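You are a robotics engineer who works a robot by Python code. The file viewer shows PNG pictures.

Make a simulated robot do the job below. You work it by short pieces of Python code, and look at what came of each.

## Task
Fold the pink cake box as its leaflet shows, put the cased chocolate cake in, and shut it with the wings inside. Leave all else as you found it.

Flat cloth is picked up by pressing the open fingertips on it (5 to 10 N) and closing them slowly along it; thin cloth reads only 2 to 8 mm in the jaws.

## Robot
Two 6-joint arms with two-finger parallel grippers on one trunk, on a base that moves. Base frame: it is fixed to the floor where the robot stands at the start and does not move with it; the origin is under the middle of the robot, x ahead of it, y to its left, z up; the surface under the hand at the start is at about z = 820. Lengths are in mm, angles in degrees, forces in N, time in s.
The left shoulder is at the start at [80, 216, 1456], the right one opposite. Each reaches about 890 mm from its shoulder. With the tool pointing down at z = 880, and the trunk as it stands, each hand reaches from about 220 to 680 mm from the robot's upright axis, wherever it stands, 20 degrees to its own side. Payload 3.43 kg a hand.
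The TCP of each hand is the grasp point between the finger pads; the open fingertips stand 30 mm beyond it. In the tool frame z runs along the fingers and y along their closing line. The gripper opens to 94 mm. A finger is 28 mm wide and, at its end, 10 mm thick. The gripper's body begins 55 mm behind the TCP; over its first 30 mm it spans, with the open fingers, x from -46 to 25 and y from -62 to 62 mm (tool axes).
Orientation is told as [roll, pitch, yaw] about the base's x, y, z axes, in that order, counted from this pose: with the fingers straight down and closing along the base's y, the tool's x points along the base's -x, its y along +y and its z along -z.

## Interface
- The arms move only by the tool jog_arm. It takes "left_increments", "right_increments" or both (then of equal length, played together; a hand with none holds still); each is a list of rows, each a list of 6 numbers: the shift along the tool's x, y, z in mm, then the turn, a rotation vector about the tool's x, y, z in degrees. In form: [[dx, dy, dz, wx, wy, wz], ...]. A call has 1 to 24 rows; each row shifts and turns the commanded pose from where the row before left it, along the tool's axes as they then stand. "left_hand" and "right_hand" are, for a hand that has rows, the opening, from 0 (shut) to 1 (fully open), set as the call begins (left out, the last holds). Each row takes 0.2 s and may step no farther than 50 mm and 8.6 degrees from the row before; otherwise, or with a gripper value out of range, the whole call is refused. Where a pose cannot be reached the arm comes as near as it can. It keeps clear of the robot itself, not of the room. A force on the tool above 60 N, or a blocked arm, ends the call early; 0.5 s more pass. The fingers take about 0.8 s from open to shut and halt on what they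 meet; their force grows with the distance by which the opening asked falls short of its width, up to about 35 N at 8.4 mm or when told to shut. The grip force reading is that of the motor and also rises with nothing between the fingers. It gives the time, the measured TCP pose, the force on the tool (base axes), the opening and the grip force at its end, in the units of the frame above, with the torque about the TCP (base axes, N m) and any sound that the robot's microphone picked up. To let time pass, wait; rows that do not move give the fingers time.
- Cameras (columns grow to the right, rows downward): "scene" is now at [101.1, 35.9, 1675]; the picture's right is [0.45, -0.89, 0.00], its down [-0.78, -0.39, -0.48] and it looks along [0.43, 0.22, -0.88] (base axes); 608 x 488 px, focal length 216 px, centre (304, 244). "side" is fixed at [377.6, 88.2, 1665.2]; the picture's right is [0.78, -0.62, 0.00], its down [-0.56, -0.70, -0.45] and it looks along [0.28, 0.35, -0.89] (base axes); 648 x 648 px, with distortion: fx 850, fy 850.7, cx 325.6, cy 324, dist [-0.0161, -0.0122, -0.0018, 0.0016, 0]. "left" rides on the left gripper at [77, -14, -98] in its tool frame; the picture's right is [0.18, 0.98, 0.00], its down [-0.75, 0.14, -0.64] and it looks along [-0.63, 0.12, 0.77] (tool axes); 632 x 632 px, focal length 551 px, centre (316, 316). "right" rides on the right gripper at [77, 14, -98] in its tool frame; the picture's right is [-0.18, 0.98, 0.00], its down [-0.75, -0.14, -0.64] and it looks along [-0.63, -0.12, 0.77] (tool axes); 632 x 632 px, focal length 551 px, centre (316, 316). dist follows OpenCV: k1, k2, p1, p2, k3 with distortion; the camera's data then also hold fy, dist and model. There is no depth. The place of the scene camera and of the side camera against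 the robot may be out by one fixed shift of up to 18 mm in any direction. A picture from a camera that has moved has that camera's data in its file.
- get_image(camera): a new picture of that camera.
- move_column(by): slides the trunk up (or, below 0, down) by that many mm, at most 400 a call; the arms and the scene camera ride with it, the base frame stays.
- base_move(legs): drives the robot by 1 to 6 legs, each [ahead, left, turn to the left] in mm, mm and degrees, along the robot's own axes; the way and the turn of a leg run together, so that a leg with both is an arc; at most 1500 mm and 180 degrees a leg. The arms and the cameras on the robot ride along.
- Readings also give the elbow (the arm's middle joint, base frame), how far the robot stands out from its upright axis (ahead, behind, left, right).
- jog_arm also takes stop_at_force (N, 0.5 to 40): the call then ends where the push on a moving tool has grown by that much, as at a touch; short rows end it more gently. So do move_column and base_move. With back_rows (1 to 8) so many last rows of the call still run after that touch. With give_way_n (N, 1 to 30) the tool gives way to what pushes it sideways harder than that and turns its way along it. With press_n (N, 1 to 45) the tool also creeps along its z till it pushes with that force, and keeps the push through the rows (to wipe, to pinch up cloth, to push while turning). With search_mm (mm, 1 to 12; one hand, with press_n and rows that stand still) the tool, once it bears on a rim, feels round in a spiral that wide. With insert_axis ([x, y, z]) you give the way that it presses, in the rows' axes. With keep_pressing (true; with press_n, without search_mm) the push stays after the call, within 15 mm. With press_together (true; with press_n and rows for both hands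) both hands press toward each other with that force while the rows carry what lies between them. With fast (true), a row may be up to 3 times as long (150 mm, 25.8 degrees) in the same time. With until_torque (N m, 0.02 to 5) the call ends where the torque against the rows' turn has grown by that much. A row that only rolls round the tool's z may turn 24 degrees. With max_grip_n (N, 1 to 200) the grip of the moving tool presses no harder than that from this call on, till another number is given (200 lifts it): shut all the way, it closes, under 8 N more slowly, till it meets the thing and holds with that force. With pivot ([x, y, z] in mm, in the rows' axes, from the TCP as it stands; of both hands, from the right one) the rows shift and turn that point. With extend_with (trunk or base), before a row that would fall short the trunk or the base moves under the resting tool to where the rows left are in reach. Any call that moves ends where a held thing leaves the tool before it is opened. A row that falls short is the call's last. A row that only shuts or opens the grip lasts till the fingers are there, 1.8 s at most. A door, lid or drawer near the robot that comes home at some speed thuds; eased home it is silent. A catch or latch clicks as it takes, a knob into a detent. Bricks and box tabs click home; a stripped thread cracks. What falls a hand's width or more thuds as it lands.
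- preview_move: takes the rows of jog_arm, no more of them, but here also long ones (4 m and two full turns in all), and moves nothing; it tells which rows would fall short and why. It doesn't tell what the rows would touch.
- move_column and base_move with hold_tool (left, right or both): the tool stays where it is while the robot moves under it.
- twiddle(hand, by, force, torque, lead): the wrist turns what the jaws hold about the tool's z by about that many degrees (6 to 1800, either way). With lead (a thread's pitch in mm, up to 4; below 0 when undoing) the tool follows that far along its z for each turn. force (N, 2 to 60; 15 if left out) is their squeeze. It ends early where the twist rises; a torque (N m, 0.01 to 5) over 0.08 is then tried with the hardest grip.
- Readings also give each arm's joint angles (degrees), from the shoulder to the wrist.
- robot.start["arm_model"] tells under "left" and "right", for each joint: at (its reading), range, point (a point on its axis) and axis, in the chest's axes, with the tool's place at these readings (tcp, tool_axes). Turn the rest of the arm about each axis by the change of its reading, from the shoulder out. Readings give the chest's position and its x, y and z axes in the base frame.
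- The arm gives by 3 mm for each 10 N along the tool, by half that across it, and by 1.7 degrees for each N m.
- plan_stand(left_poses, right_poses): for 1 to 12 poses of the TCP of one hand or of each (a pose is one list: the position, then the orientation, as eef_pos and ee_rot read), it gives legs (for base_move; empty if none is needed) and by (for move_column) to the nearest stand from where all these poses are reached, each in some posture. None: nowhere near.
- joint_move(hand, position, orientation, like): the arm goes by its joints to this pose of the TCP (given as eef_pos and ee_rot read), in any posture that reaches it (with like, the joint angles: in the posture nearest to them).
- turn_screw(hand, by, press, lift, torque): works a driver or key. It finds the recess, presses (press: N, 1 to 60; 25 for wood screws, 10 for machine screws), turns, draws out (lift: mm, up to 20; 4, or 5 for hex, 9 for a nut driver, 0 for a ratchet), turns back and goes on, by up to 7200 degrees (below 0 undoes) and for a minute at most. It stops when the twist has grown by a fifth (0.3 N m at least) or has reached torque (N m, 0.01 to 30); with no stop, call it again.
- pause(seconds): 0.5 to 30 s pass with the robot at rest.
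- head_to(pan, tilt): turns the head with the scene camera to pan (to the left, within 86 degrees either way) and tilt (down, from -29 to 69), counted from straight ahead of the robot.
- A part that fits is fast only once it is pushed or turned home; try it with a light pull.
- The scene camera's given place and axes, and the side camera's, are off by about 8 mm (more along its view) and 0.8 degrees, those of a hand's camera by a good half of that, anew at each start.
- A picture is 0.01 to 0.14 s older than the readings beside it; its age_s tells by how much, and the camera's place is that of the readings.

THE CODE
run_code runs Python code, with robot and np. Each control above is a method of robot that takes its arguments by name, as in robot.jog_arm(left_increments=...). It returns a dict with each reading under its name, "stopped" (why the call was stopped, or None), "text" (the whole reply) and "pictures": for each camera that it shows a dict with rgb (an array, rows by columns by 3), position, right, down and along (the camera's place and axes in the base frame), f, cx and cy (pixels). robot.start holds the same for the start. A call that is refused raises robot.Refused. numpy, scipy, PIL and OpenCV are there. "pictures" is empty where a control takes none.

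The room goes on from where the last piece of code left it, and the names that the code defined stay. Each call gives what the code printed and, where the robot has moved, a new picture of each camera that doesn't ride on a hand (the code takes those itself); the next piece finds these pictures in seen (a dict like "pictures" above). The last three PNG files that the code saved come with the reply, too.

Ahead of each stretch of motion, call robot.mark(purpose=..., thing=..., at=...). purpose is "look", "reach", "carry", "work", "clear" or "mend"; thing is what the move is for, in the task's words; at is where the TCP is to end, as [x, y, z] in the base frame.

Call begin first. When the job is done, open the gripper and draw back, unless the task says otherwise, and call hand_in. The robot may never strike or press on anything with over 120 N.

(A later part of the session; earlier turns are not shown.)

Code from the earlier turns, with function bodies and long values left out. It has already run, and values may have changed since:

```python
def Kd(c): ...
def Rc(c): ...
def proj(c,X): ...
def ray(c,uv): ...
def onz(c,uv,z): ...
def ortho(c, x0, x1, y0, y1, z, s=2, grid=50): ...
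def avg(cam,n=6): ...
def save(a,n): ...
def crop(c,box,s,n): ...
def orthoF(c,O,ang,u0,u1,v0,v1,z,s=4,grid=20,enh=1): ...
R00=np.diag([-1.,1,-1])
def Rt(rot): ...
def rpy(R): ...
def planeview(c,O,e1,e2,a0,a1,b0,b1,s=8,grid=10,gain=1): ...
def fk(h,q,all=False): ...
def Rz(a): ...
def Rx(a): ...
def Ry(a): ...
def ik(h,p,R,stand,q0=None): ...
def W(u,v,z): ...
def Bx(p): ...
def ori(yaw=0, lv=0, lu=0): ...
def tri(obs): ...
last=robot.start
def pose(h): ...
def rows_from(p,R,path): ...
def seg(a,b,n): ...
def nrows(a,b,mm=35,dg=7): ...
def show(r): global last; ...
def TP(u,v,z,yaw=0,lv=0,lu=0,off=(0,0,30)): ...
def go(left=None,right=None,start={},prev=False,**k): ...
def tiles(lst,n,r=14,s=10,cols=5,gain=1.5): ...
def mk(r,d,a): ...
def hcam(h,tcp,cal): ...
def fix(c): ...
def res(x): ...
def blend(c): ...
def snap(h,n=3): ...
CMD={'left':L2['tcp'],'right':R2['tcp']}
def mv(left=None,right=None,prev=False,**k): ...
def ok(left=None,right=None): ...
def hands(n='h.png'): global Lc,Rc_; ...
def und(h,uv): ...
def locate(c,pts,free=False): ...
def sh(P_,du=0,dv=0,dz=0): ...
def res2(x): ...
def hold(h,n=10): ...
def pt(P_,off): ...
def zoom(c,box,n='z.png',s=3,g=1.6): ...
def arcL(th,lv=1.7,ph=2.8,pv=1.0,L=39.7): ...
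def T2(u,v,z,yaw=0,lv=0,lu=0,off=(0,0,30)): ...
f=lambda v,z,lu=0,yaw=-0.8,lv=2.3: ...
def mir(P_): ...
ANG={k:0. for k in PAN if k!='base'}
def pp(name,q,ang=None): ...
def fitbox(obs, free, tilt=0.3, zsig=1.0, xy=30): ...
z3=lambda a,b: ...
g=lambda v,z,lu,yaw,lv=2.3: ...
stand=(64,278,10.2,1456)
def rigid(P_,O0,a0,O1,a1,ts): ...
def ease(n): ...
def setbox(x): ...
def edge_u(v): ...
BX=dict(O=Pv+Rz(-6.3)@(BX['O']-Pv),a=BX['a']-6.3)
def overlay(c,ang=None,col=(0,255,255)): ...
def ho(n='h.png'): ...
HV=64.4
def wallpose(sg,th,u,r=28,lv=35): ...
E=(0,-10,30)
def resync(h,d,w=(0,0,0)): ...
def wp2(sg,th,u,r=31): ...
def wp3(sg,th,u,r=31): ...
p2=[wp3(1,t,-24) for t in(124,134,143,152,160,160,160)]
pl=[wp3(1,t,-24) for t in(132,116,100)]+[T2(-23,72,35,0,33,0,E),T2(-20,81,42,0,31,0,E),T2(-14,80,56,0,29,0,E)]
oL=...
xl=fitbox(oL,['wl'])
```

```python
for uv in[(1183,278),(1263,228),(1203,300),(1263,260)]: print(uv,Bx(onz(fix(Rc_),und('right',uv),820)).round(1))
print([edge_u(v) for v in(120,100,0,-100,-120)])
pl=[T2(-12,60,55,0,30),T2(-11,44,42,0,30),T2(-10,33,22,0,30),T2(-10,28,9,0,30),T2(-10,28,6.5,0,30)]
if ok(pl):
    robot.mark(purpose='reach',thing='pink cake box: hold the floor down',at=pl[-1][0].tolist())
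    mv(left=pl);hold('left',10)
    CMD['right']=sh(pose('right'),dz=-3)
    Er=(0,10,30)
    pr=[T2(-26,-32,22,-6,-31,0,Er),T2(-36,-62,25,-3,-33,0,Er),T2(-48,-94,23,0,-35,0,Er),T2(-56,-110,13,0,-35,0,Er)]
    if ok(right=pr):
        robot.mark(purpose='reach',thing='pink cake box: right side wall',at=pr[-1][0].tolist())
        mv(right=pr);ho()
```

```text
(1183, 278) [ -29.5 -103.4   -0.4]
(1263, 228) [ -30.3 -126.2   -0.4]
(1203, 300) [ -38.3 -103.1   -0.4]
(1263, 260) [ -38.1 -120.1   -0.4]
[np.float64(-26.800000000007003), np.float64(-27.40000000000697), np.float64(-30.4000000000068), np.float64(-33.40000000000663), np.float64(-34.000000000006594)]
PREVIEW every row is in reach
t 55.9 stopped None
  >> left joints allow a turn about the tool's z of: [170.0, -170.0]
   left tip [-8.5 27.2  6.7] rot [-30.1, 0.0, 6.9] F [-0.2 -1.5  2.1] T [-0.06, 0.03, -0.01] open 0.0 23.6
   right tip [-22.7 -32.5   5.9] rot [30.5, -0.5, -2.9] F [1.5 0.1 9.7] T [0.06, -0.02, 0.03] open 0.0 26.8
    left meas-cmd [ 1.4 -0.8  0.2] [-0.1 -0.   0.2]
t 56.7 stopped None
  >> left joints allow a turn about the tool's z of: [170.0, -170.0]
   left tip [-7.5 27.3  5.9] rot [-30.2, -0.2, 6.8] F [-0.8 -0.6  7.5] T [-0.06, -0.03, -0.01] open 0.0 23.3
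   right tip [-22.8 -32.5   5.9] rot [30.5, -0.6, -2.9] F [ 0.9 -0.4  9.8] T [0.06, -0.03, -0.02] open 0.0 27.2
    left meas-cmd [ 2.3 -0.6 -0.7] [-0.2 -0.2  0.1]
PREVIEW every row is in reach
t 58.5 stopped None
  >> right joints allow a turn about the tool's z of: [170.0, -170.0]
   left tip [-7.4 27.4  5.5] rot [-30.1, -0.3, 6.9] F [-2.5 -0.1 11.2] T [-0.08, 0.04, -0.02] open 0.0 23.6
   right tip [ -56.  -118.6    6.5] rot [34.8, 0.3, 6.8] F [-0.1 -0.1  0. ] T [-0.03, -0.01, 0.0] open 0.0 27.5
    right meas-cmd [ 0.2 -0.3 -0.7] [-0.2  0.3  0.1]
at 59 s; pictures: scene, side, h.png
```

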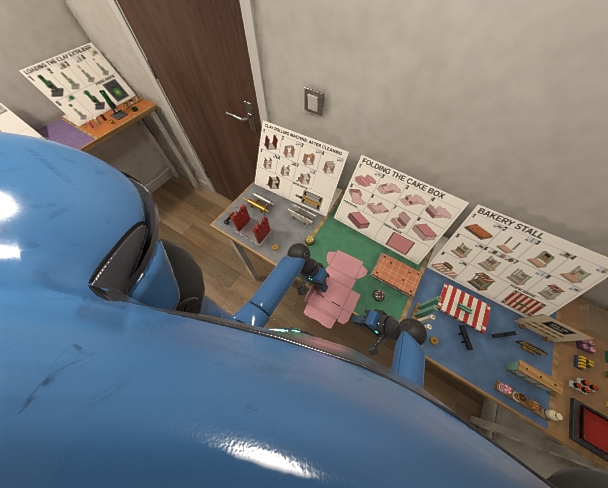

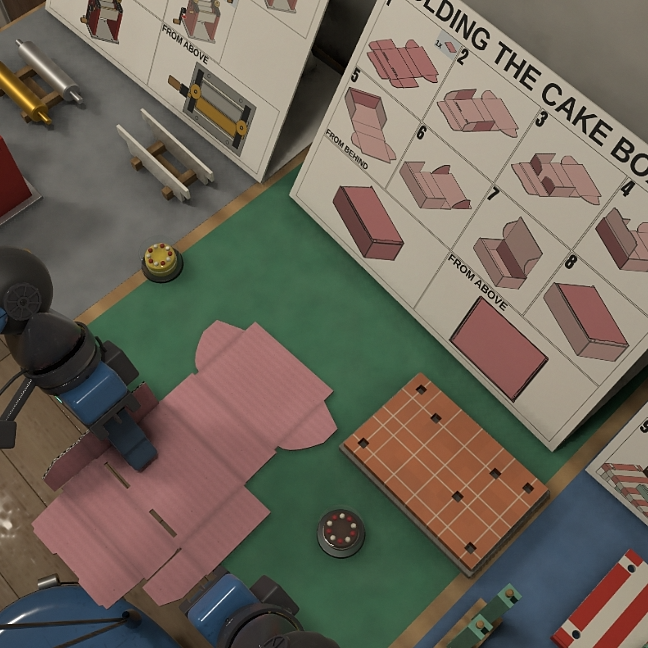

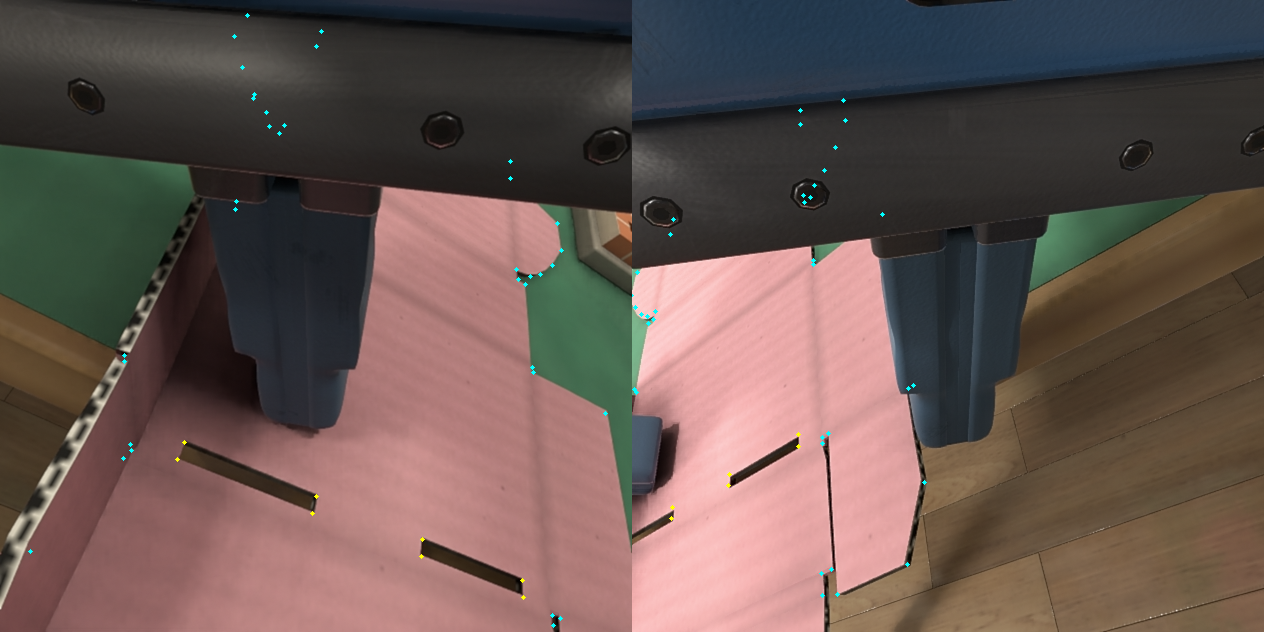

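```python
pr=[T2(-56,-107,1,0,-35,0,Er),T2(-56,-100,-9.5,0,-35,0,Er)]+[wallpose(-1,t,u) for t,u in[(0,-56),(10,-56),(22,-56),(34,-56),(45,-54),(55,-49)]]+[wp3(-1,t,u,r) for t,u,r in[(68,-42,29),(82,-35,30),(96,-29,31),(110,-25,31),(122,-24,31),(133,-24,31),(142,-24,31),(148,-24,31),(151,-24,31),(151,-24,31),(151,-24,31)]]
if ok(right=pr):
    robot.mark(purpose='work',thing='pink cake box: fold the right side wall up',at=pr[-1][0].tolist())
    mv(right=pr)
    if not last['stopped']: show(robot.pause(seconds=3))
    ANG['wr']=143;ho()
```

```text
PREVIEW every row is in reach
t 62.4 stopped None
  >> right joints allow a turn about the tool's z of: [140.0, -200.0]
   left tip [-5.2 28.7  6.2] rot [-29.8, -0.5, 6.7] F [4.1 7.1 9.3] T [0.14, -0.09, 0.01] open 0.0 23.2
   right tip [-25.2 -55.5  17.9] rot [17.5, 0.7, 7.0] F [ -2.6 -18.2  15.6] T [-0.27, 0.17, 0.31] open 0.0 26.8
    right meas-cmd [-0.8 -7.8  4.5] [-0.9  0.7  0.3]
t 65.5 stopped None
   left tip [-5.3 29.1  6.2] rot [-29.7, -0.4, 6.6] F [ 4.1  8.2 10.5] T [0.18, -0.06, 0.0] open 0.0 23.9
   right tip [-25.3 -55.   17.9] rot [17.6, 1.0, 7.0] F [ -1.5 -16.1  13.1] T [-0.22, 0.2, 0.18] open 0.0 26.9
at 66 s; pictures: scene, side, h.png
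```

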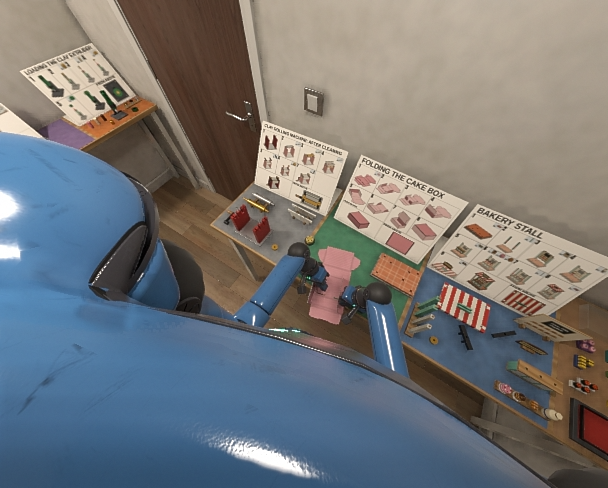

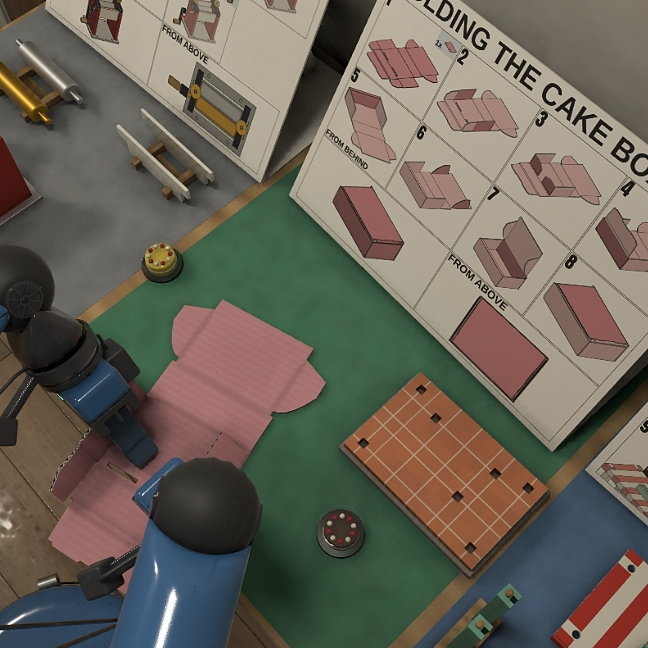

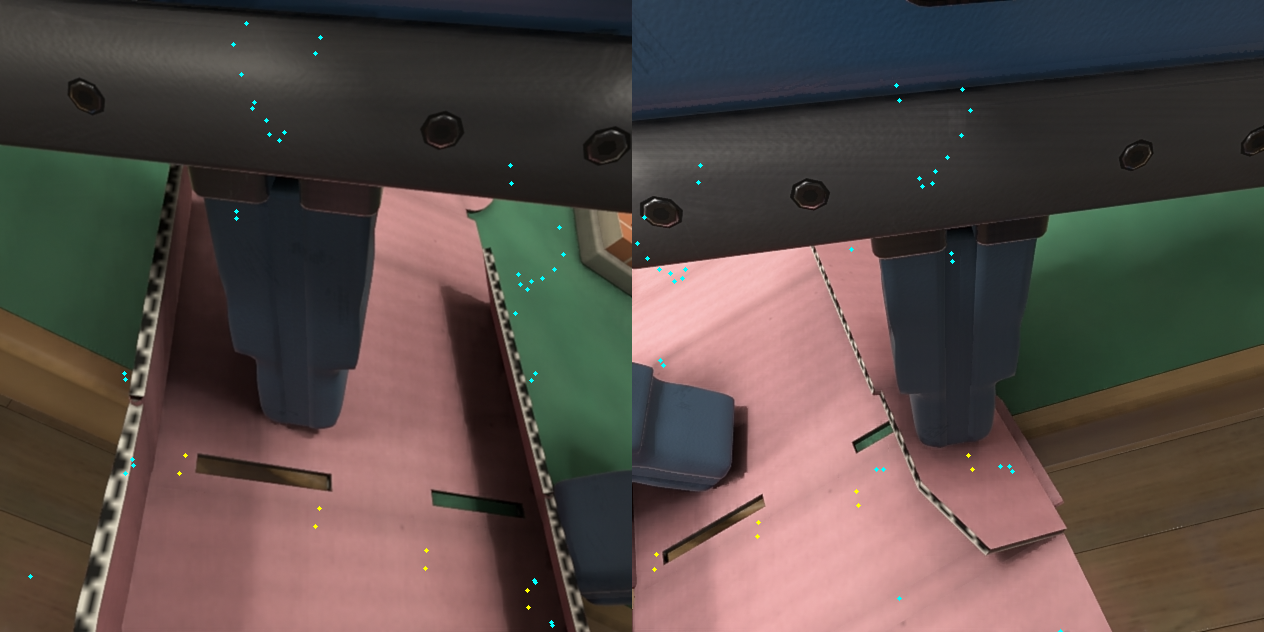

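```python
oL=[(Lc,'base',(-36.8,53.7),(198,453)),(Lc,'base',(-41.3,53.8),(195,472)),(Lc,'base',(-41.4,17),(332,491)),(Lc,'base',(-36.8,17),(332,473)),(Lc,'base',(-36.8,-17),(431,489)),(Lc,'base',(-41.3,-53.8),(524,517)),(Lc,'base',(91,-65),(476,218)),(Lc,'wr',(43,-105),(484,250))]
oR=[(Rc_,'base',(-36.8,-17),(852,440)),(Rc_,'base',(-41.4,-17),(857,454)),(Rc_,'base',(-36.8,17),(763,494)),(Rc_,'base',(-41.3,53.8),(664,565)),(Rc_,'wr',(-43,-105),(873,394)),(Rc_,'er',(-75,-103),(918,488)),(Rc_,'er',(-94.5,-93.5),(986,555))]
ANG['wr']=125;x=fitbox(oL+oR,['wr','er']);setbox(x)
print(pt(pose('right'),Er),pt(CMD['right'],Er),pt(pose('left'),(0,0,30)))
```

```text
pose [12.26  7.39  0.56 13.15 -0.11 -0.01] {'wr': np.float64(139.1), 'er': np.float64(0.7)} rms 1.43
{'O': array([428.04598946, 396.34757207, 820.4       ]), 'a': np.float64(19.816352700333113)}
[-48.57947449 -42.90981255  20.93187362] [-45.5763517  -35.6779178   16.71625596] [-12.16174156  25.11840208   6.2416896 ]
at 66 s; pictures: none, as the robot has not moved
```

```python
def wp4(sg,th,u,yaw,r=30):
    lv=19;t=np.radians(th)
    return T2(u,sg*(HV+r*np.cos(t)+.9*np.sin(t)),0.9+r*np.sin(t)-.9*np.cos(t),yaw,sg*lv,0,(0,-sg*10,30))
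def earpose(sg,a,b,h=20,wa=73):
    t=np.radians(wa)
    return T2(-42.6-a,sg*(HV+h*np.cos(t)-b*np.sin(t)),.9+h*np.sin(t)+b*np.cos(t),0,sg*(90-wa))
pr=[wp4(-1,135,-47,-11),wp4(-1,118,-48,-8),wp4(-1,100,-48,-5),wp4(-1,80,-48,-2),wp4(-1,62,-52,0),earpose(-1,28,-18,23),earpose(-1,44,-16)]
if ok(right=pr):
    robot.mark(purpose='reach',thing='pink cake box: right ear',at=pr[-1][0].tolist())
    mv(right=pr);ANG['wr']=73;ho()
```

```text
PREVIEW every row is in reach
t 68.0 stopped None
  >> right joints allow a turn about the tool's z of: [160.0, -180.0]
   left tip [-12.3  24.9   6.3] rot [-30.2, -0.3, 6.7] F [ 3.   2.8 10.1] T [0.03, -0.05, 0.04] open 0.0 23.0
   right tip [-89.2 -87.6  16.8] rot [16.9, 0.5, 19.9] F [-0.2  0.7  0.7] T [0.01, 0.02, 0.01] open 0.0 26.8
    right meas-cmd [-2.4 -2.   1.5] [-0.1  0.5  0.1]
at 68 s; pictures: scene, side, h.png
```

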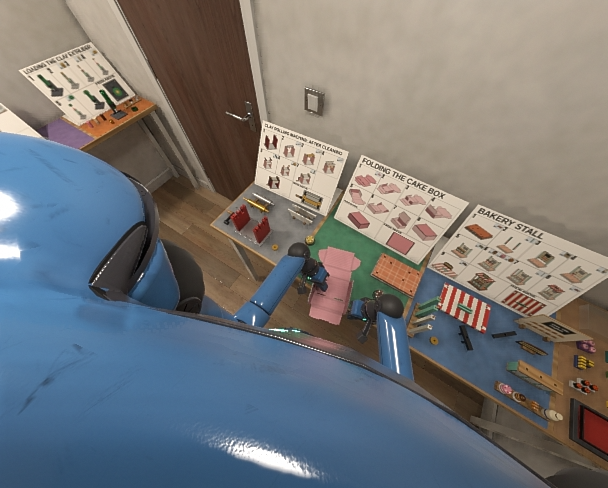

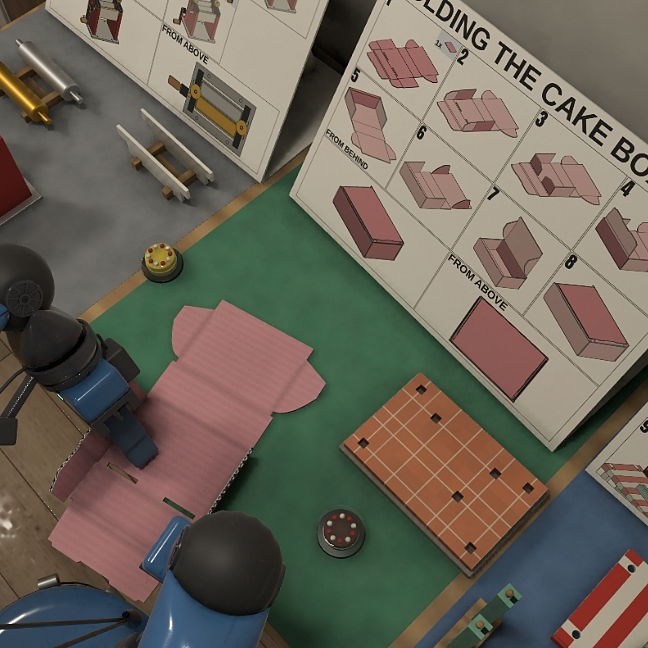

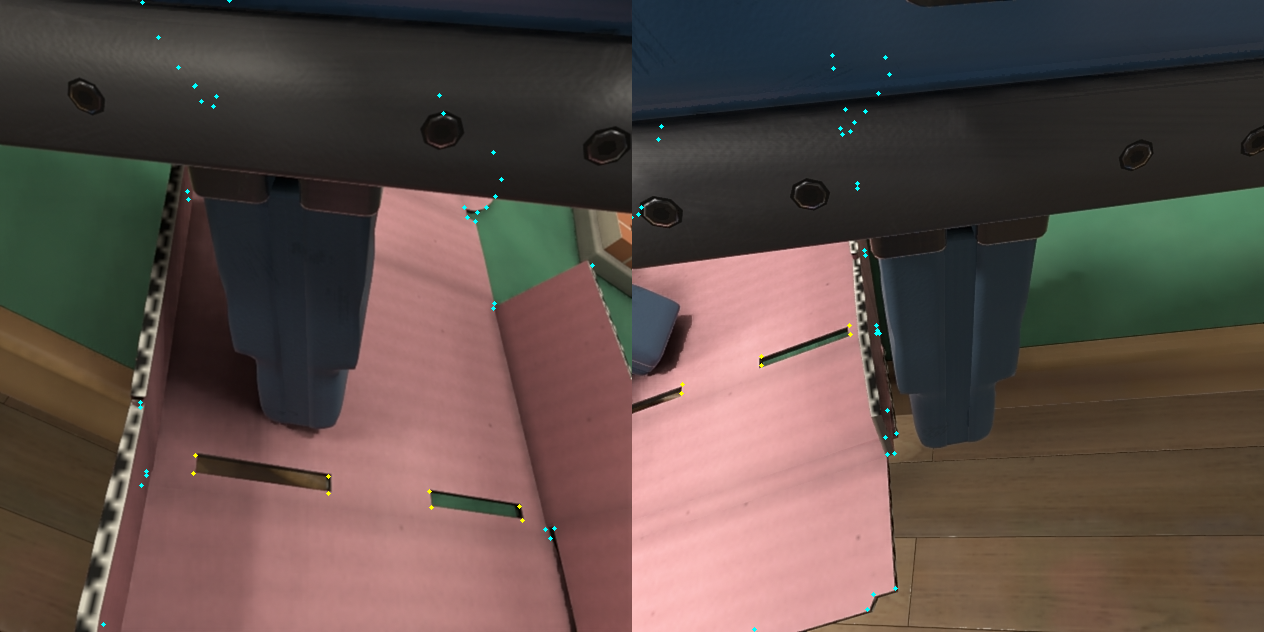

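```python
ANG['wr']=76
resync('right',(-1.8,-1,1),(0,.4,0))
EP=[(44,-6),(43,5),(39,16),(29,27),(16,32),(4,32),(-6,30),(-12,27),(-14,24),(-14,24),(-14,24)]
pr=[earpose(-1,a,b,21,74) for a,b in EP]
if ok(right=pr):
    robot.mark(purpose='work',thing='pink cake box: fold the right ear in',at=pr[-1][0].tolist())
    mv(right=pr);ANG['er']=150;ho()
```

```text
PREVIEW every row is in reach
t 70.3 stopped None
  >> right joints allow a turn about the tool's z of: [150.0, -190.0]
   left tip [-12.5  24.9   6.3] rot [-30.2, -0.3, 6.7] F [ 2.5  1.6 10.1] T [0.03, -0.05, 0.03] open 0.0 23.3
   right tip [-27.2 -46.4  28. ] rot [16.1, 0.2, 19.8] F [0.4 1.  0.8] T [0.01, -0.04, 0.0] open 0.0 27.4
    right meas-cmd [1.5 0.7 0.3] [ 0.1  0.2 -0. ]
at 70 s; pictures: scene, side, h.png
```

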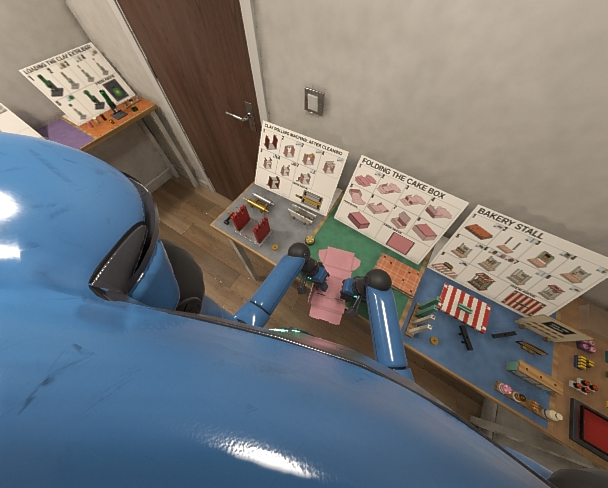

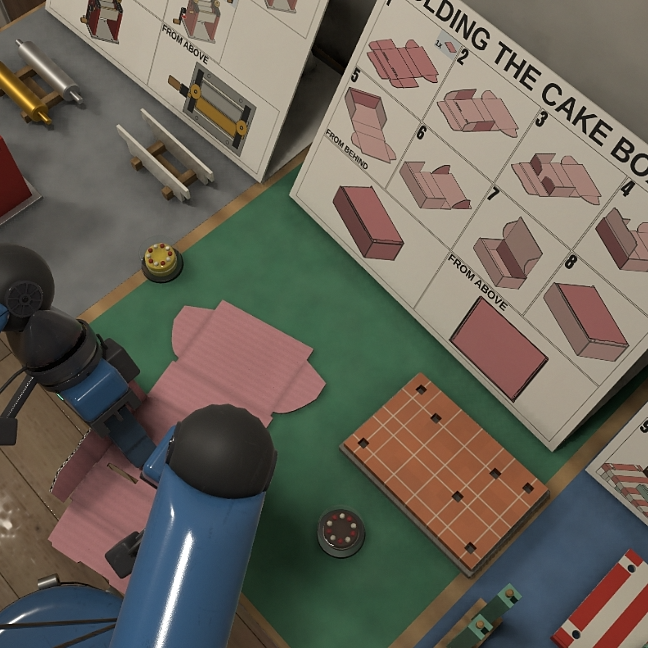

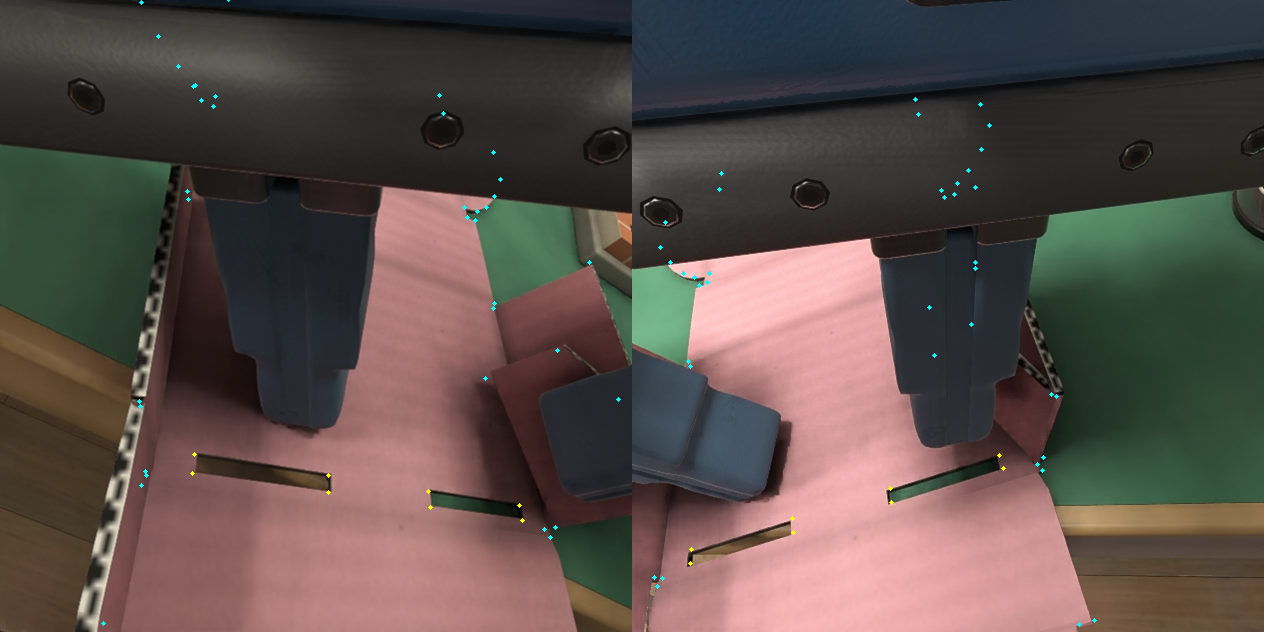

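```python
def T3(u,v,z,yaw=0,lean=0,pitch=0,off=(0,0,30)):
    R=Rz(BX['a']+yaw)@Rx(-lean)@Ry(pitch)@R00;return (W(u,v,z)-R@np.array(off,float),R)
resync('right',(1,.4,0.2))
pr=[earpose(-1,a,b,21,74) for a,b in[(-17,17.5),(-30,19),(-45,21)]]+[T3(15,-43,27,7,-18),T3(24,-36,26,15,-20),T3(28,-30,24,23,-23),T3(28,-26,21,31,-26),T3(27,-23,18,39,-29),T3(26,-20,14,47,-31.5),T3(25,-18,11,54,-34),T3(25,-18,8,60,-36)]
if ok(right=pr):
    robot.mark(purpose='work',thing='pink cake box: crease the right ear, then hold the floor',at=pr[-1][0].tolist())
    mv(right=pr);CR=CMD['right'];hold('right',10);ANG['er']=85;ho()
```

```text
PREVIEW every row is in reach
t 73.1 stopped None
  >> right joints allow a turn about the tool's z of: [220.0, -120.0]
   left tip [-12.6  24.7   6.3] rot [-30.2, -0.3, 6.6] F [2.1 3.2 9.7] T [0.04, -0.04, 0.0] open 0.0 23.2
   right tip [ 24.4 -18.5   8.9] rot [36.2, 0.1, 80.0] F [ 0.5 -0.4  2.2] T [-0.04, 0.01, -0.03] open 0.0 27.9
    right meas-cmd [-0.5 -0.4  0.8] [0.  0.2 0.2]
t 73.8 stopped None
  >> right joints allow a turn about the tool's z of: [220.0, -120.0]
   left tip [-12.6  24.8   6.2] rot [-30.1, -0.4, 6.7] F [2.8 2.2 9.7] T [0.0, -0.09, 0.0] open 0.0 23.2
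   right tip [ 25.5 -18.9   7.5] rot [36.3, 0.1, 80.0] F [-1.4 -1.1  9.4] T [0.0, 0.12, -0.02] open 0.0 27.3
    right meas-cmd [ 0.6 -0.8 -0.6] [0.1 0.3 0.2]
at 74 s; pictures: scene, side, h.png
```

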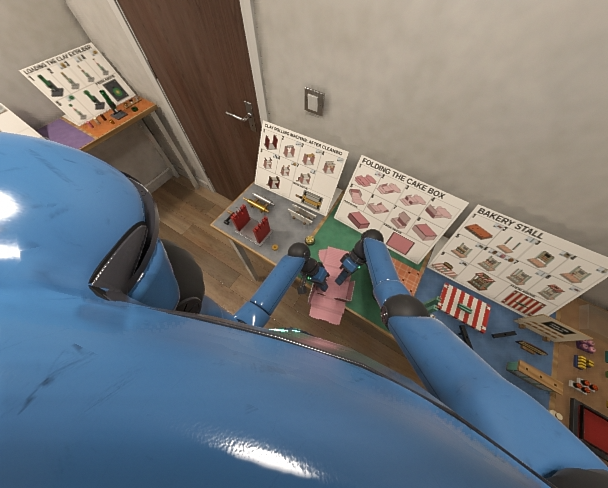

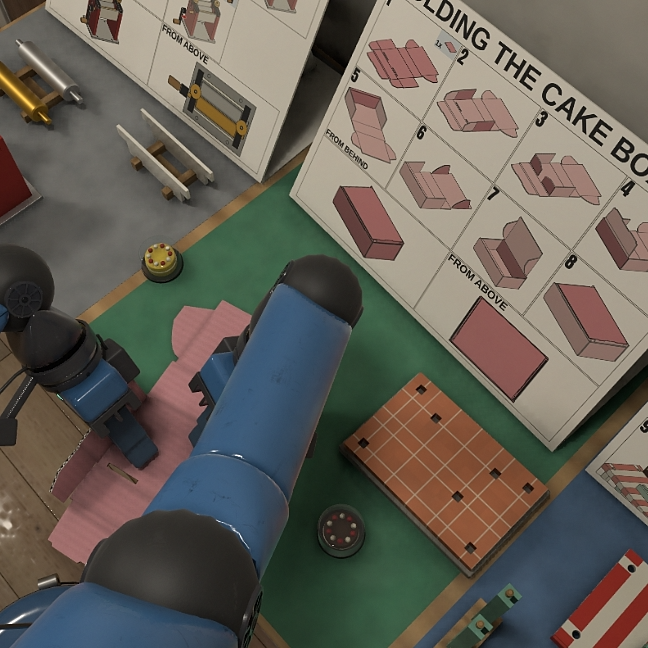

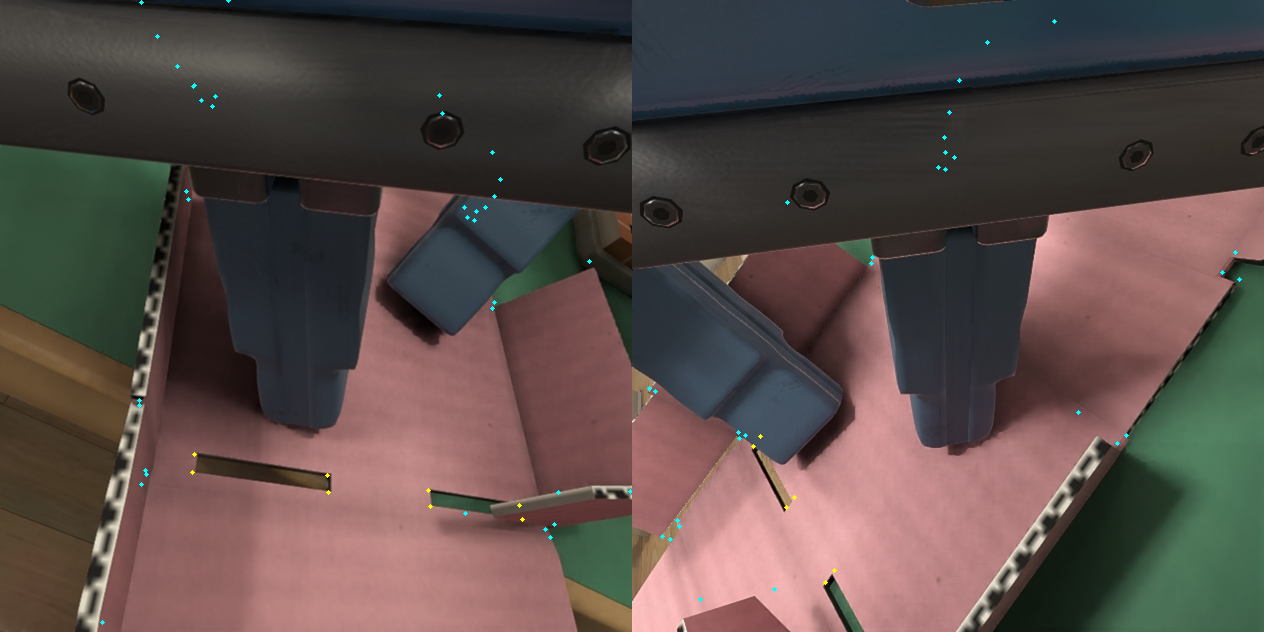

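```python
oL=[(Lc,'base',(-36.8,53.7),(198,453)),(Lc,'base',(-41.3,53.8),(195,472)),(Lc,'base',(-41.4,17),(332,491)),(Lc,'base',(-36.8,17),(332,473)),(Lc,'base',(-36.8,-17),(431,489)),(Lc,'wr',(43,-105),(594,268)),(Lc,'base',(43,-65),(496,307)),(Lc,'er',(-94.5,-93.5),(491,505)),(Lc,'er',(-75,-103),(591,485))]
x=fitbox(oL,['wr','er']);ANG.update(wr=x[6],er=x[7])
CMD['left']=sh(pose('left'),-1.3,-1,-3)
pl=[T3(-20,32,28,-11,27),T3(-38,48,50,-7,23),T3(-60,74,54,-3,19),T3(-80,94,42,0,17),earpose(1,44,-17,23,73)]
EP2=[(44,-6),(43,5),(39,16),(29,27),(16,32),(4,32),(-6,30),(-13,25),(-16,19),(-16,19)]
p2=[earpose(1,a,b,21,73) for a,b in EP2]
p3=[earpose(1,-5,28,21,73),earpose(1,14,35,21,73),T3(-76,34,31,-8,15)]
if ok(pl+p2+p3):
    robot.mark(purpose='reach',thing='pink cake box: left ear',at=pl[-1][0].tolist())
    mv(left=pl)
    robot.mark(purpose='work',thing='pink cake box: fold the left ear in',at=p3[-1][0].tolist())
    mv(left=p2+p3);ANG['el']=85;ho()
```

```text
pose [-0.05 -2.16 -0.05 -1.3  -0.28 -0.86] {'wr': np.float64(88.9), 'er': np.float64(86.6)} rms 5.1
PREVIEW every row is in reach
t 75.2 stopped None
  >> left joints allow a turn about the tool's z of: [180.0, -150.0]
   left tip [-88.4  88.   18.6] rot [-16.9, 0.3, 19.6] F [-0.4 -0.3  0.8] T [0.02, 0.0, 0.0] open 0.0 23.5
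   right tip [ 25.6 -18.8   7.5] rot [36.4, 0.0, 80.0] F [-2.8 -0.4 10.6] T [0.01, 0.17, 0.01] open 0.0 27.1
    left meas-cmd [-1.6  0.5  0.7] [ 0.1  0.3 -0.2]
t 78.4 stopped None
  >> left joints allow a turn about the tool's z of: [190.0, -150.0]
   left tip [-77.9  33.8  31.7] rot [-15.1, 0.6, 11.7] F [-0.3 -0.8  0.2] T [0.0, 0.02, 0.01] open 0.0 23.5
   right tip [ 25.7 -18.8   7.5] rot [36.4, 0.0, 80.0] F [-2.  -0.5  9.6] T [-0.01, 0.15, -0.01] open 0.0 27.3
    left meas-cmd [-1.6 -0.2  0.7] [-0.   0.6 -0.1]
at 78 s; pictures: scene, side, h.png
```

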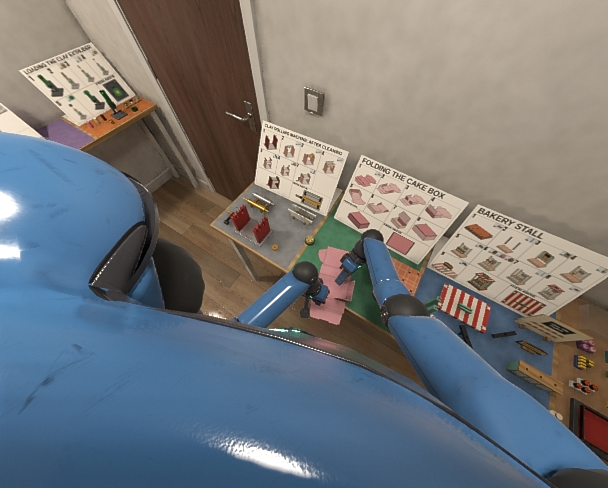

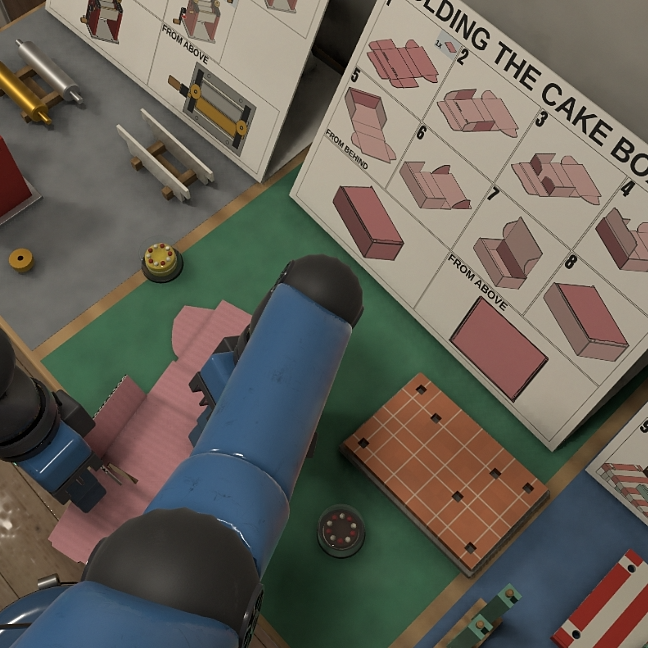

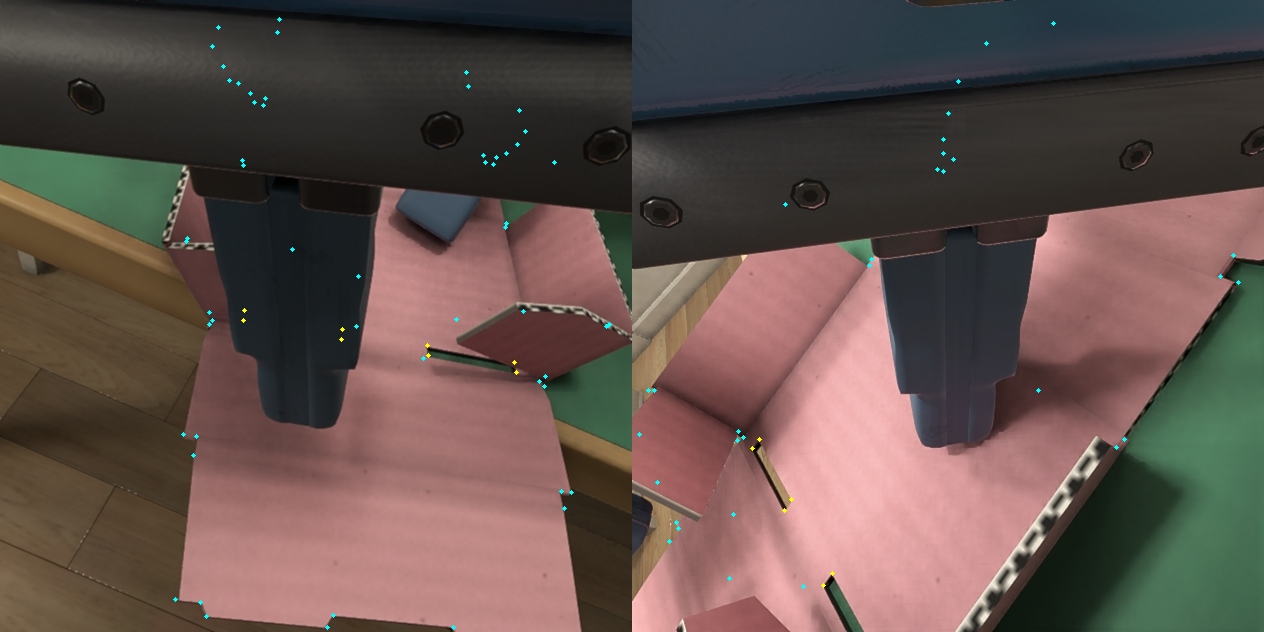

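```python
o=[(Lc,'base',(-36.8,-17),(429,347)),(Lc,'base',(-41.3,-53.8),(516,372)),(Lc,'base',(43,-65),(508,227)),(Lc,'wr',(43,-105),(592,208)),(Lc,'er',(-94.5,-68),(457,339)),(Lc,'er',(-94.5,-93.5),(517,302)),(Lc,'er',(-75,-103),(585,308)),(Lc,'wl',(-43,105),(168,244)),
(Rc_,'el',(-94.5,68),(700,515)),(Rc_,'wr',(43,-105),(1098,436)),(Rc_,'er',(-94.5,-68),(755,596)),(Rc_,'er',(-94.5,-93.5),(683,620)),(Rc_,'base',(-41.4,17),(785,511)),(Rc_,'base',(-36.8,-17),(832,575)),(Rc_,'base',(91,-65),(1234,283))]
ANG.update(wr=72,er=88);x=fitbox(o,['wr','er','wl','el']);ANG.update(zip(['wr','er','wl','el'],x[6:]))
resync('left',(-1.4,0,.6),(0,.45,-.1))
w=30;Fo=(0,w/2+10,30)
def FF(u,z,lean=-12,v=12,yaw=-90,off=Fo,pitch=0): return T3(u,v,z,yaw,lean,pitch,off)
a=FF(-141,9,-12,12)
pl=seg(CMD['left'],a,11)+[FF(-137,-4),FF(-133,-15)]
p2=[FF(-129,-9),FF(-125,6),FF(-116,26),FF(-102,42),FF(-85,52),FF(-66,55),FF(-52,55),FF(-45,55)]
ok(pl+p2)
ok([FF(-45,55),FF(-12,50),FF(-12,10,0)])
```

```text
pose [-0.87  0.16 -0.43 -0.01  0.2  -0.26] {'wr': np.float64(67.7), 'er': np.float64(86.4), 'wl': np.float64(64.4), 'el': np.float64(79.8)} rms 5.9
PREVIEW left hand would fall short: row 11 (row 11: the arm would meet the robot's body; short by 6.0 mm and 5.0 degrees; another posture of the arm reaches the last pose; with extend_with the robot looks for a place from which the rows are in reach)
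PREVIEW every row is in reach
at 78 s; pictures: scene, side
```

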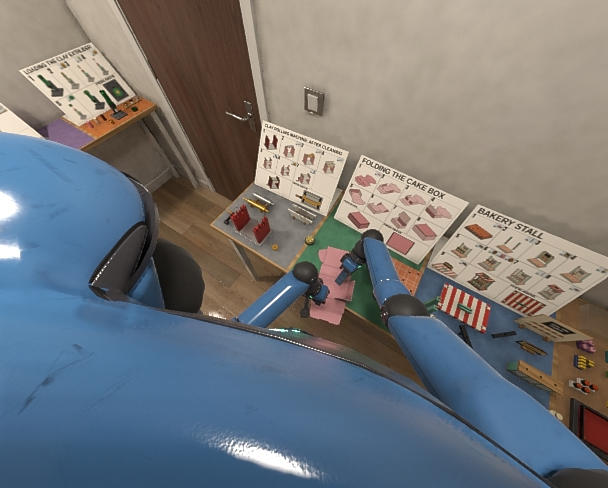

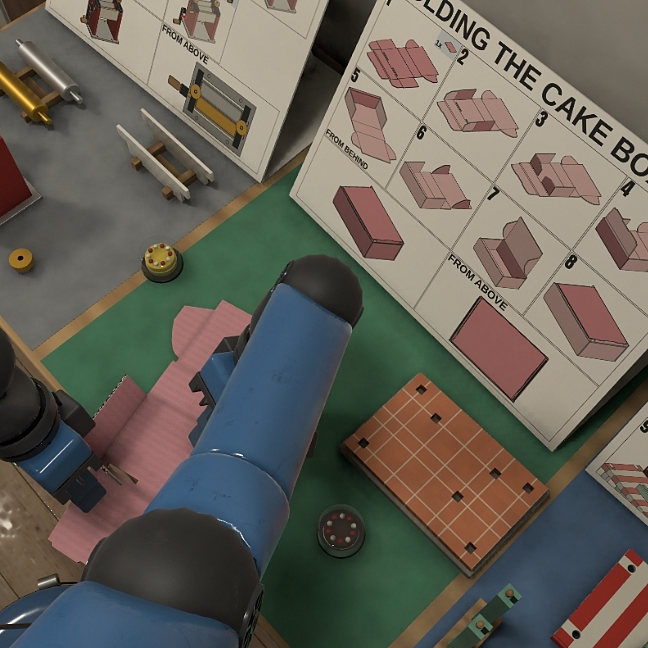

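```python
for c,n,q,uv in o: print(n,q,(proj(fix(c),W(*pp(n,q)))-und(c['hand'],uv)).round(0))
Fc=(0,10,30)
a=FF(-139,9,-10,12,off=Fc)
pl=seg(CMD['left'],a,11)+[FF(-136.5,-4,-10,off=Fc),FF(-133,-15,-10,off=Fc)]
p2=[FF(u,z,l,off=Fc) for u,z,l in[(-129.5,-9,-10),(-125,6,-10.5),(-116,26,-12),(-102,42,-13),(-85,52,-14),(-66,55,-15),(-52,55,-15),(-46,55,-15)]]
ok(pl+p2);print(ik('left',*pl[-1],stand))
```

```text
base (-36.8, -17) [2. 2.]
base (-41.3, -53.8) [-0.  0.]
base (43, -65) [1. 1.]
wr (43, -105) [12. 33.]
er (-94.5, -68) [-1.  6.]
er (-94.5, -93.5) [-4.  4.]
er (-75, -103) [1. 3.]
wl (-43, 105) [2. 5.]
el (-94.5, 68) [-2.  1.]
wr (43, -105) [-5. -2.]
er (-94.5, -68) [-2.  2.]
er (-94.5, -93.5) [-0.  3.]
base (-41.4, 17) [2. 1.]
base (-36.8, -17) [0. 2.]
base (91, -65) [-4.  1.]
PREVIEW every row is in reach
(array([-57., -21., 105.,  -9., -80., -22.]), np.float64(0.0))
at 78 s; pictures: scene, side
```

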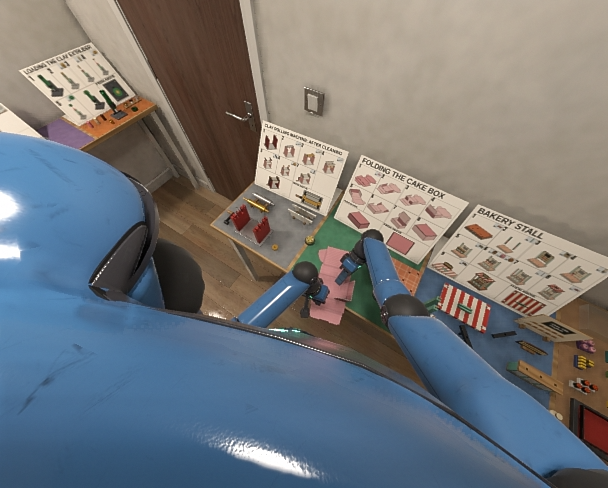

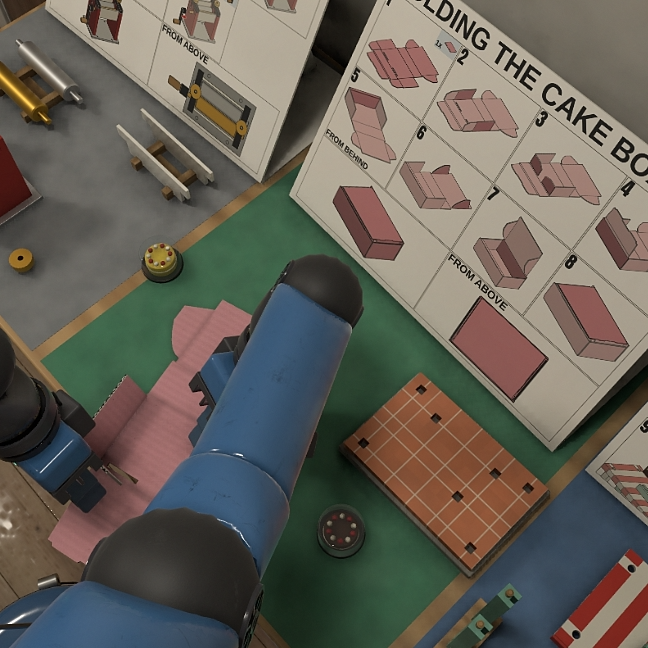

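```python
o.pop(3);x=fitbox(o,['wr','er','wl','el']);ANG.update(zip(['wr','er','wl','el'],x[6:]))
robot.mark(purpose='reach',thing='pink cake box: front wall',at=pl[-1][0].tolist())
mv(left=pl)
robot.mark(purpose='work',thing='pink cake box: fold the front wall up',at=p2[-1][0].tolist())
mv(left=p2[:4]);ANG.update(front=30,strip=15,inner=15);ho()
```

```text
pose [-0.59 -0.05 -0.19  0.32 -0.13 -0.06] {'wr': np.float64(68.5), 'er': np.float64(85.6), 'wl': np.float64(64.3), 'el': np.float64(79.8)} rms 1.11
t 81.5 stopped None
  >> left joints allow a turn about the tool's z of: [150.0, -190.0]
   left tip [-142.2   14.2  -18.4] rot [10.0, 0.2, -70.1] F [-0.3  0.7  0. ] T [0.0, -0.02, -0.01] open 0.0 23.1
   right tip [ 25.7 -18.7   7.5] rot [36.4, 0.0, 80.0] F [-1.  -1.4 10. ] T [-0.02, 0.1, 0.03] open 0.0 27.2
    left meas-cmd [ 0.6  2.1 -1.7] [0.2 0.  0.1]
t 82.7 stopped None
  >> left joints allow a turn about the tool's z of: [140.0, -200.0]
   left tip [-112.    13.2   37.5] rot [12.6, 0.0, -69.7] F [-3.2  1.1  0.8] T [0.03, 0.06, 0.07] open 0.0 22.8
   right tip [ 26.6 -18.8   7.4] rot [36.1, -0.2, 80.0] F [ 2.8 -0.8  9.1] T [-0.02, 0.04, 0.07] open 0.0 26.7
    left meas-cmd [-0.   1.1 -2.2] [-0.   0.4  0.5]
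at 83 s; pictures: scene, side, h.png
```

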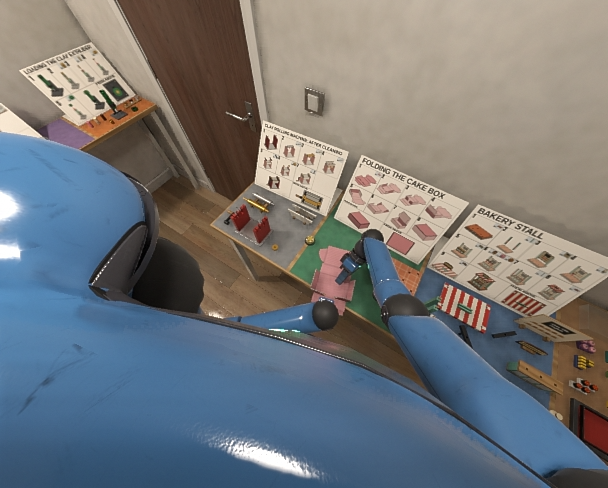

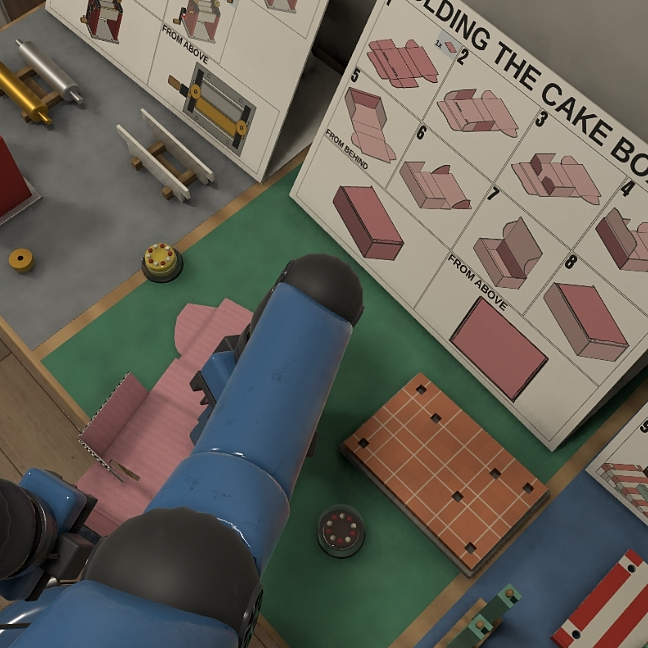

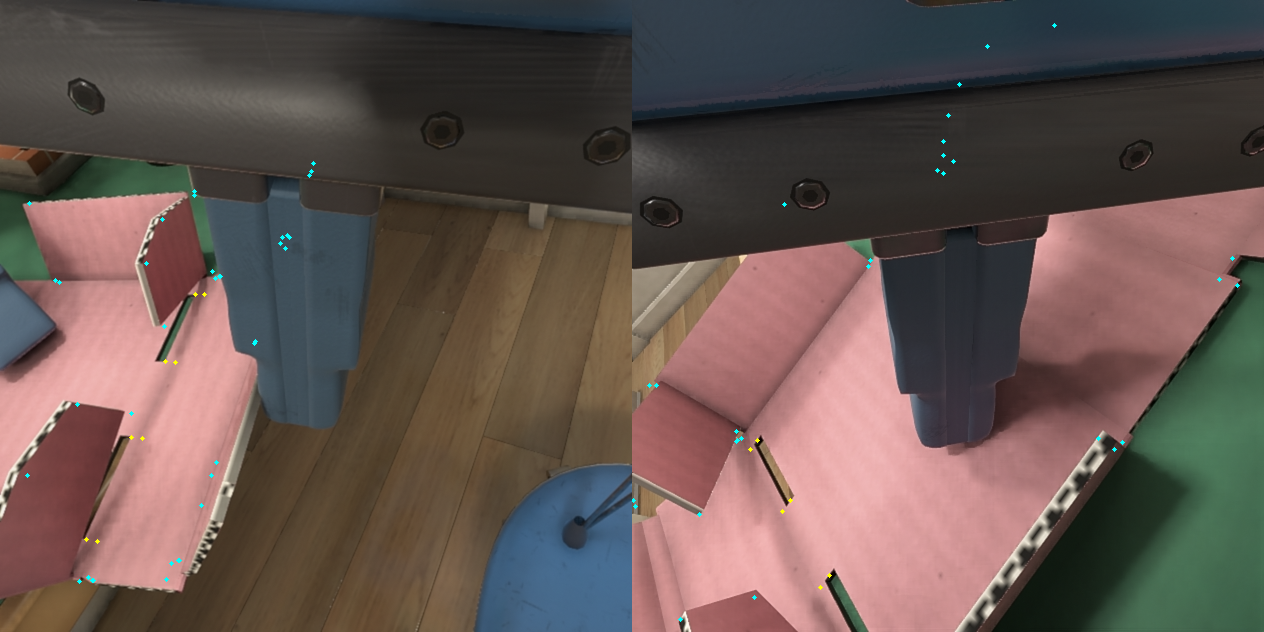

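```python
resync('left',(.3,1.2,-1.7))
o=[(Rc_,'base',(-36.8,17),(795,497)),(Rc_,'base',(-36.8,-17),(836,569)),(Rc_,'base',(91,-65),(1241,280)),(Rc_,'base',(-36.8,53.7),(761,436)),(Lc,'base',(-36.8,-17),(156,359)),(Lc,'base',(-36.8,-53.7),(187,294)),(Lc,'base',(-36.8,17),(121,436)),(Lc,'front',(-87,66),(182,586)),(Lc,'wr',(43,-105),(25,205))]
x=fitbox(o,['front','wr']);setbox(x)
p2=[FF(u,z,l,off=Fc) for u,z,l in[(-97,43,-13.5),(-87,47,-14),(-75,50,-14.5),(-63,53,-15),(-53,54,-15),(-46,55,-15),(-46,55,-15)]]
mv(left=p2);ANG.update(front=82,strip=15,inner=8,el=88,er=88);ho()
```

```text
pose [ 2.53  0.01 -0.29  0.34  0.03  0.69] {'front': np.float64(18.0), 'wr': np.float64(67.6)} rms 1.64
{'O': array([430.42378731, 397.21271699, 820.4       ]), 'a': np.float64(20.161064321409)}
t 84.3 stopped None
  >> left joints allow a turn about the tool's z of: [130.0, -210.0]
   left tip [-56.6  10.6  53.4] rot [14.7, 0.1, -69.6] F [-1.7  1.6  1.1] T [0.0, 0.03, 0.04] open 0.0 23.4
   right tip [ 24.  -19.1   7.4] rot [36.1, -0.3, 80.0] F [ 1.2 -0.8 10.4] T [0.05, 0.03, 0.04] open 0.0 27.1
    left meas-cmd [-0.8 -1.5  1. ] [0.1 0.3 0.2]
at 84 s; pictures: scene, side, h.png
```

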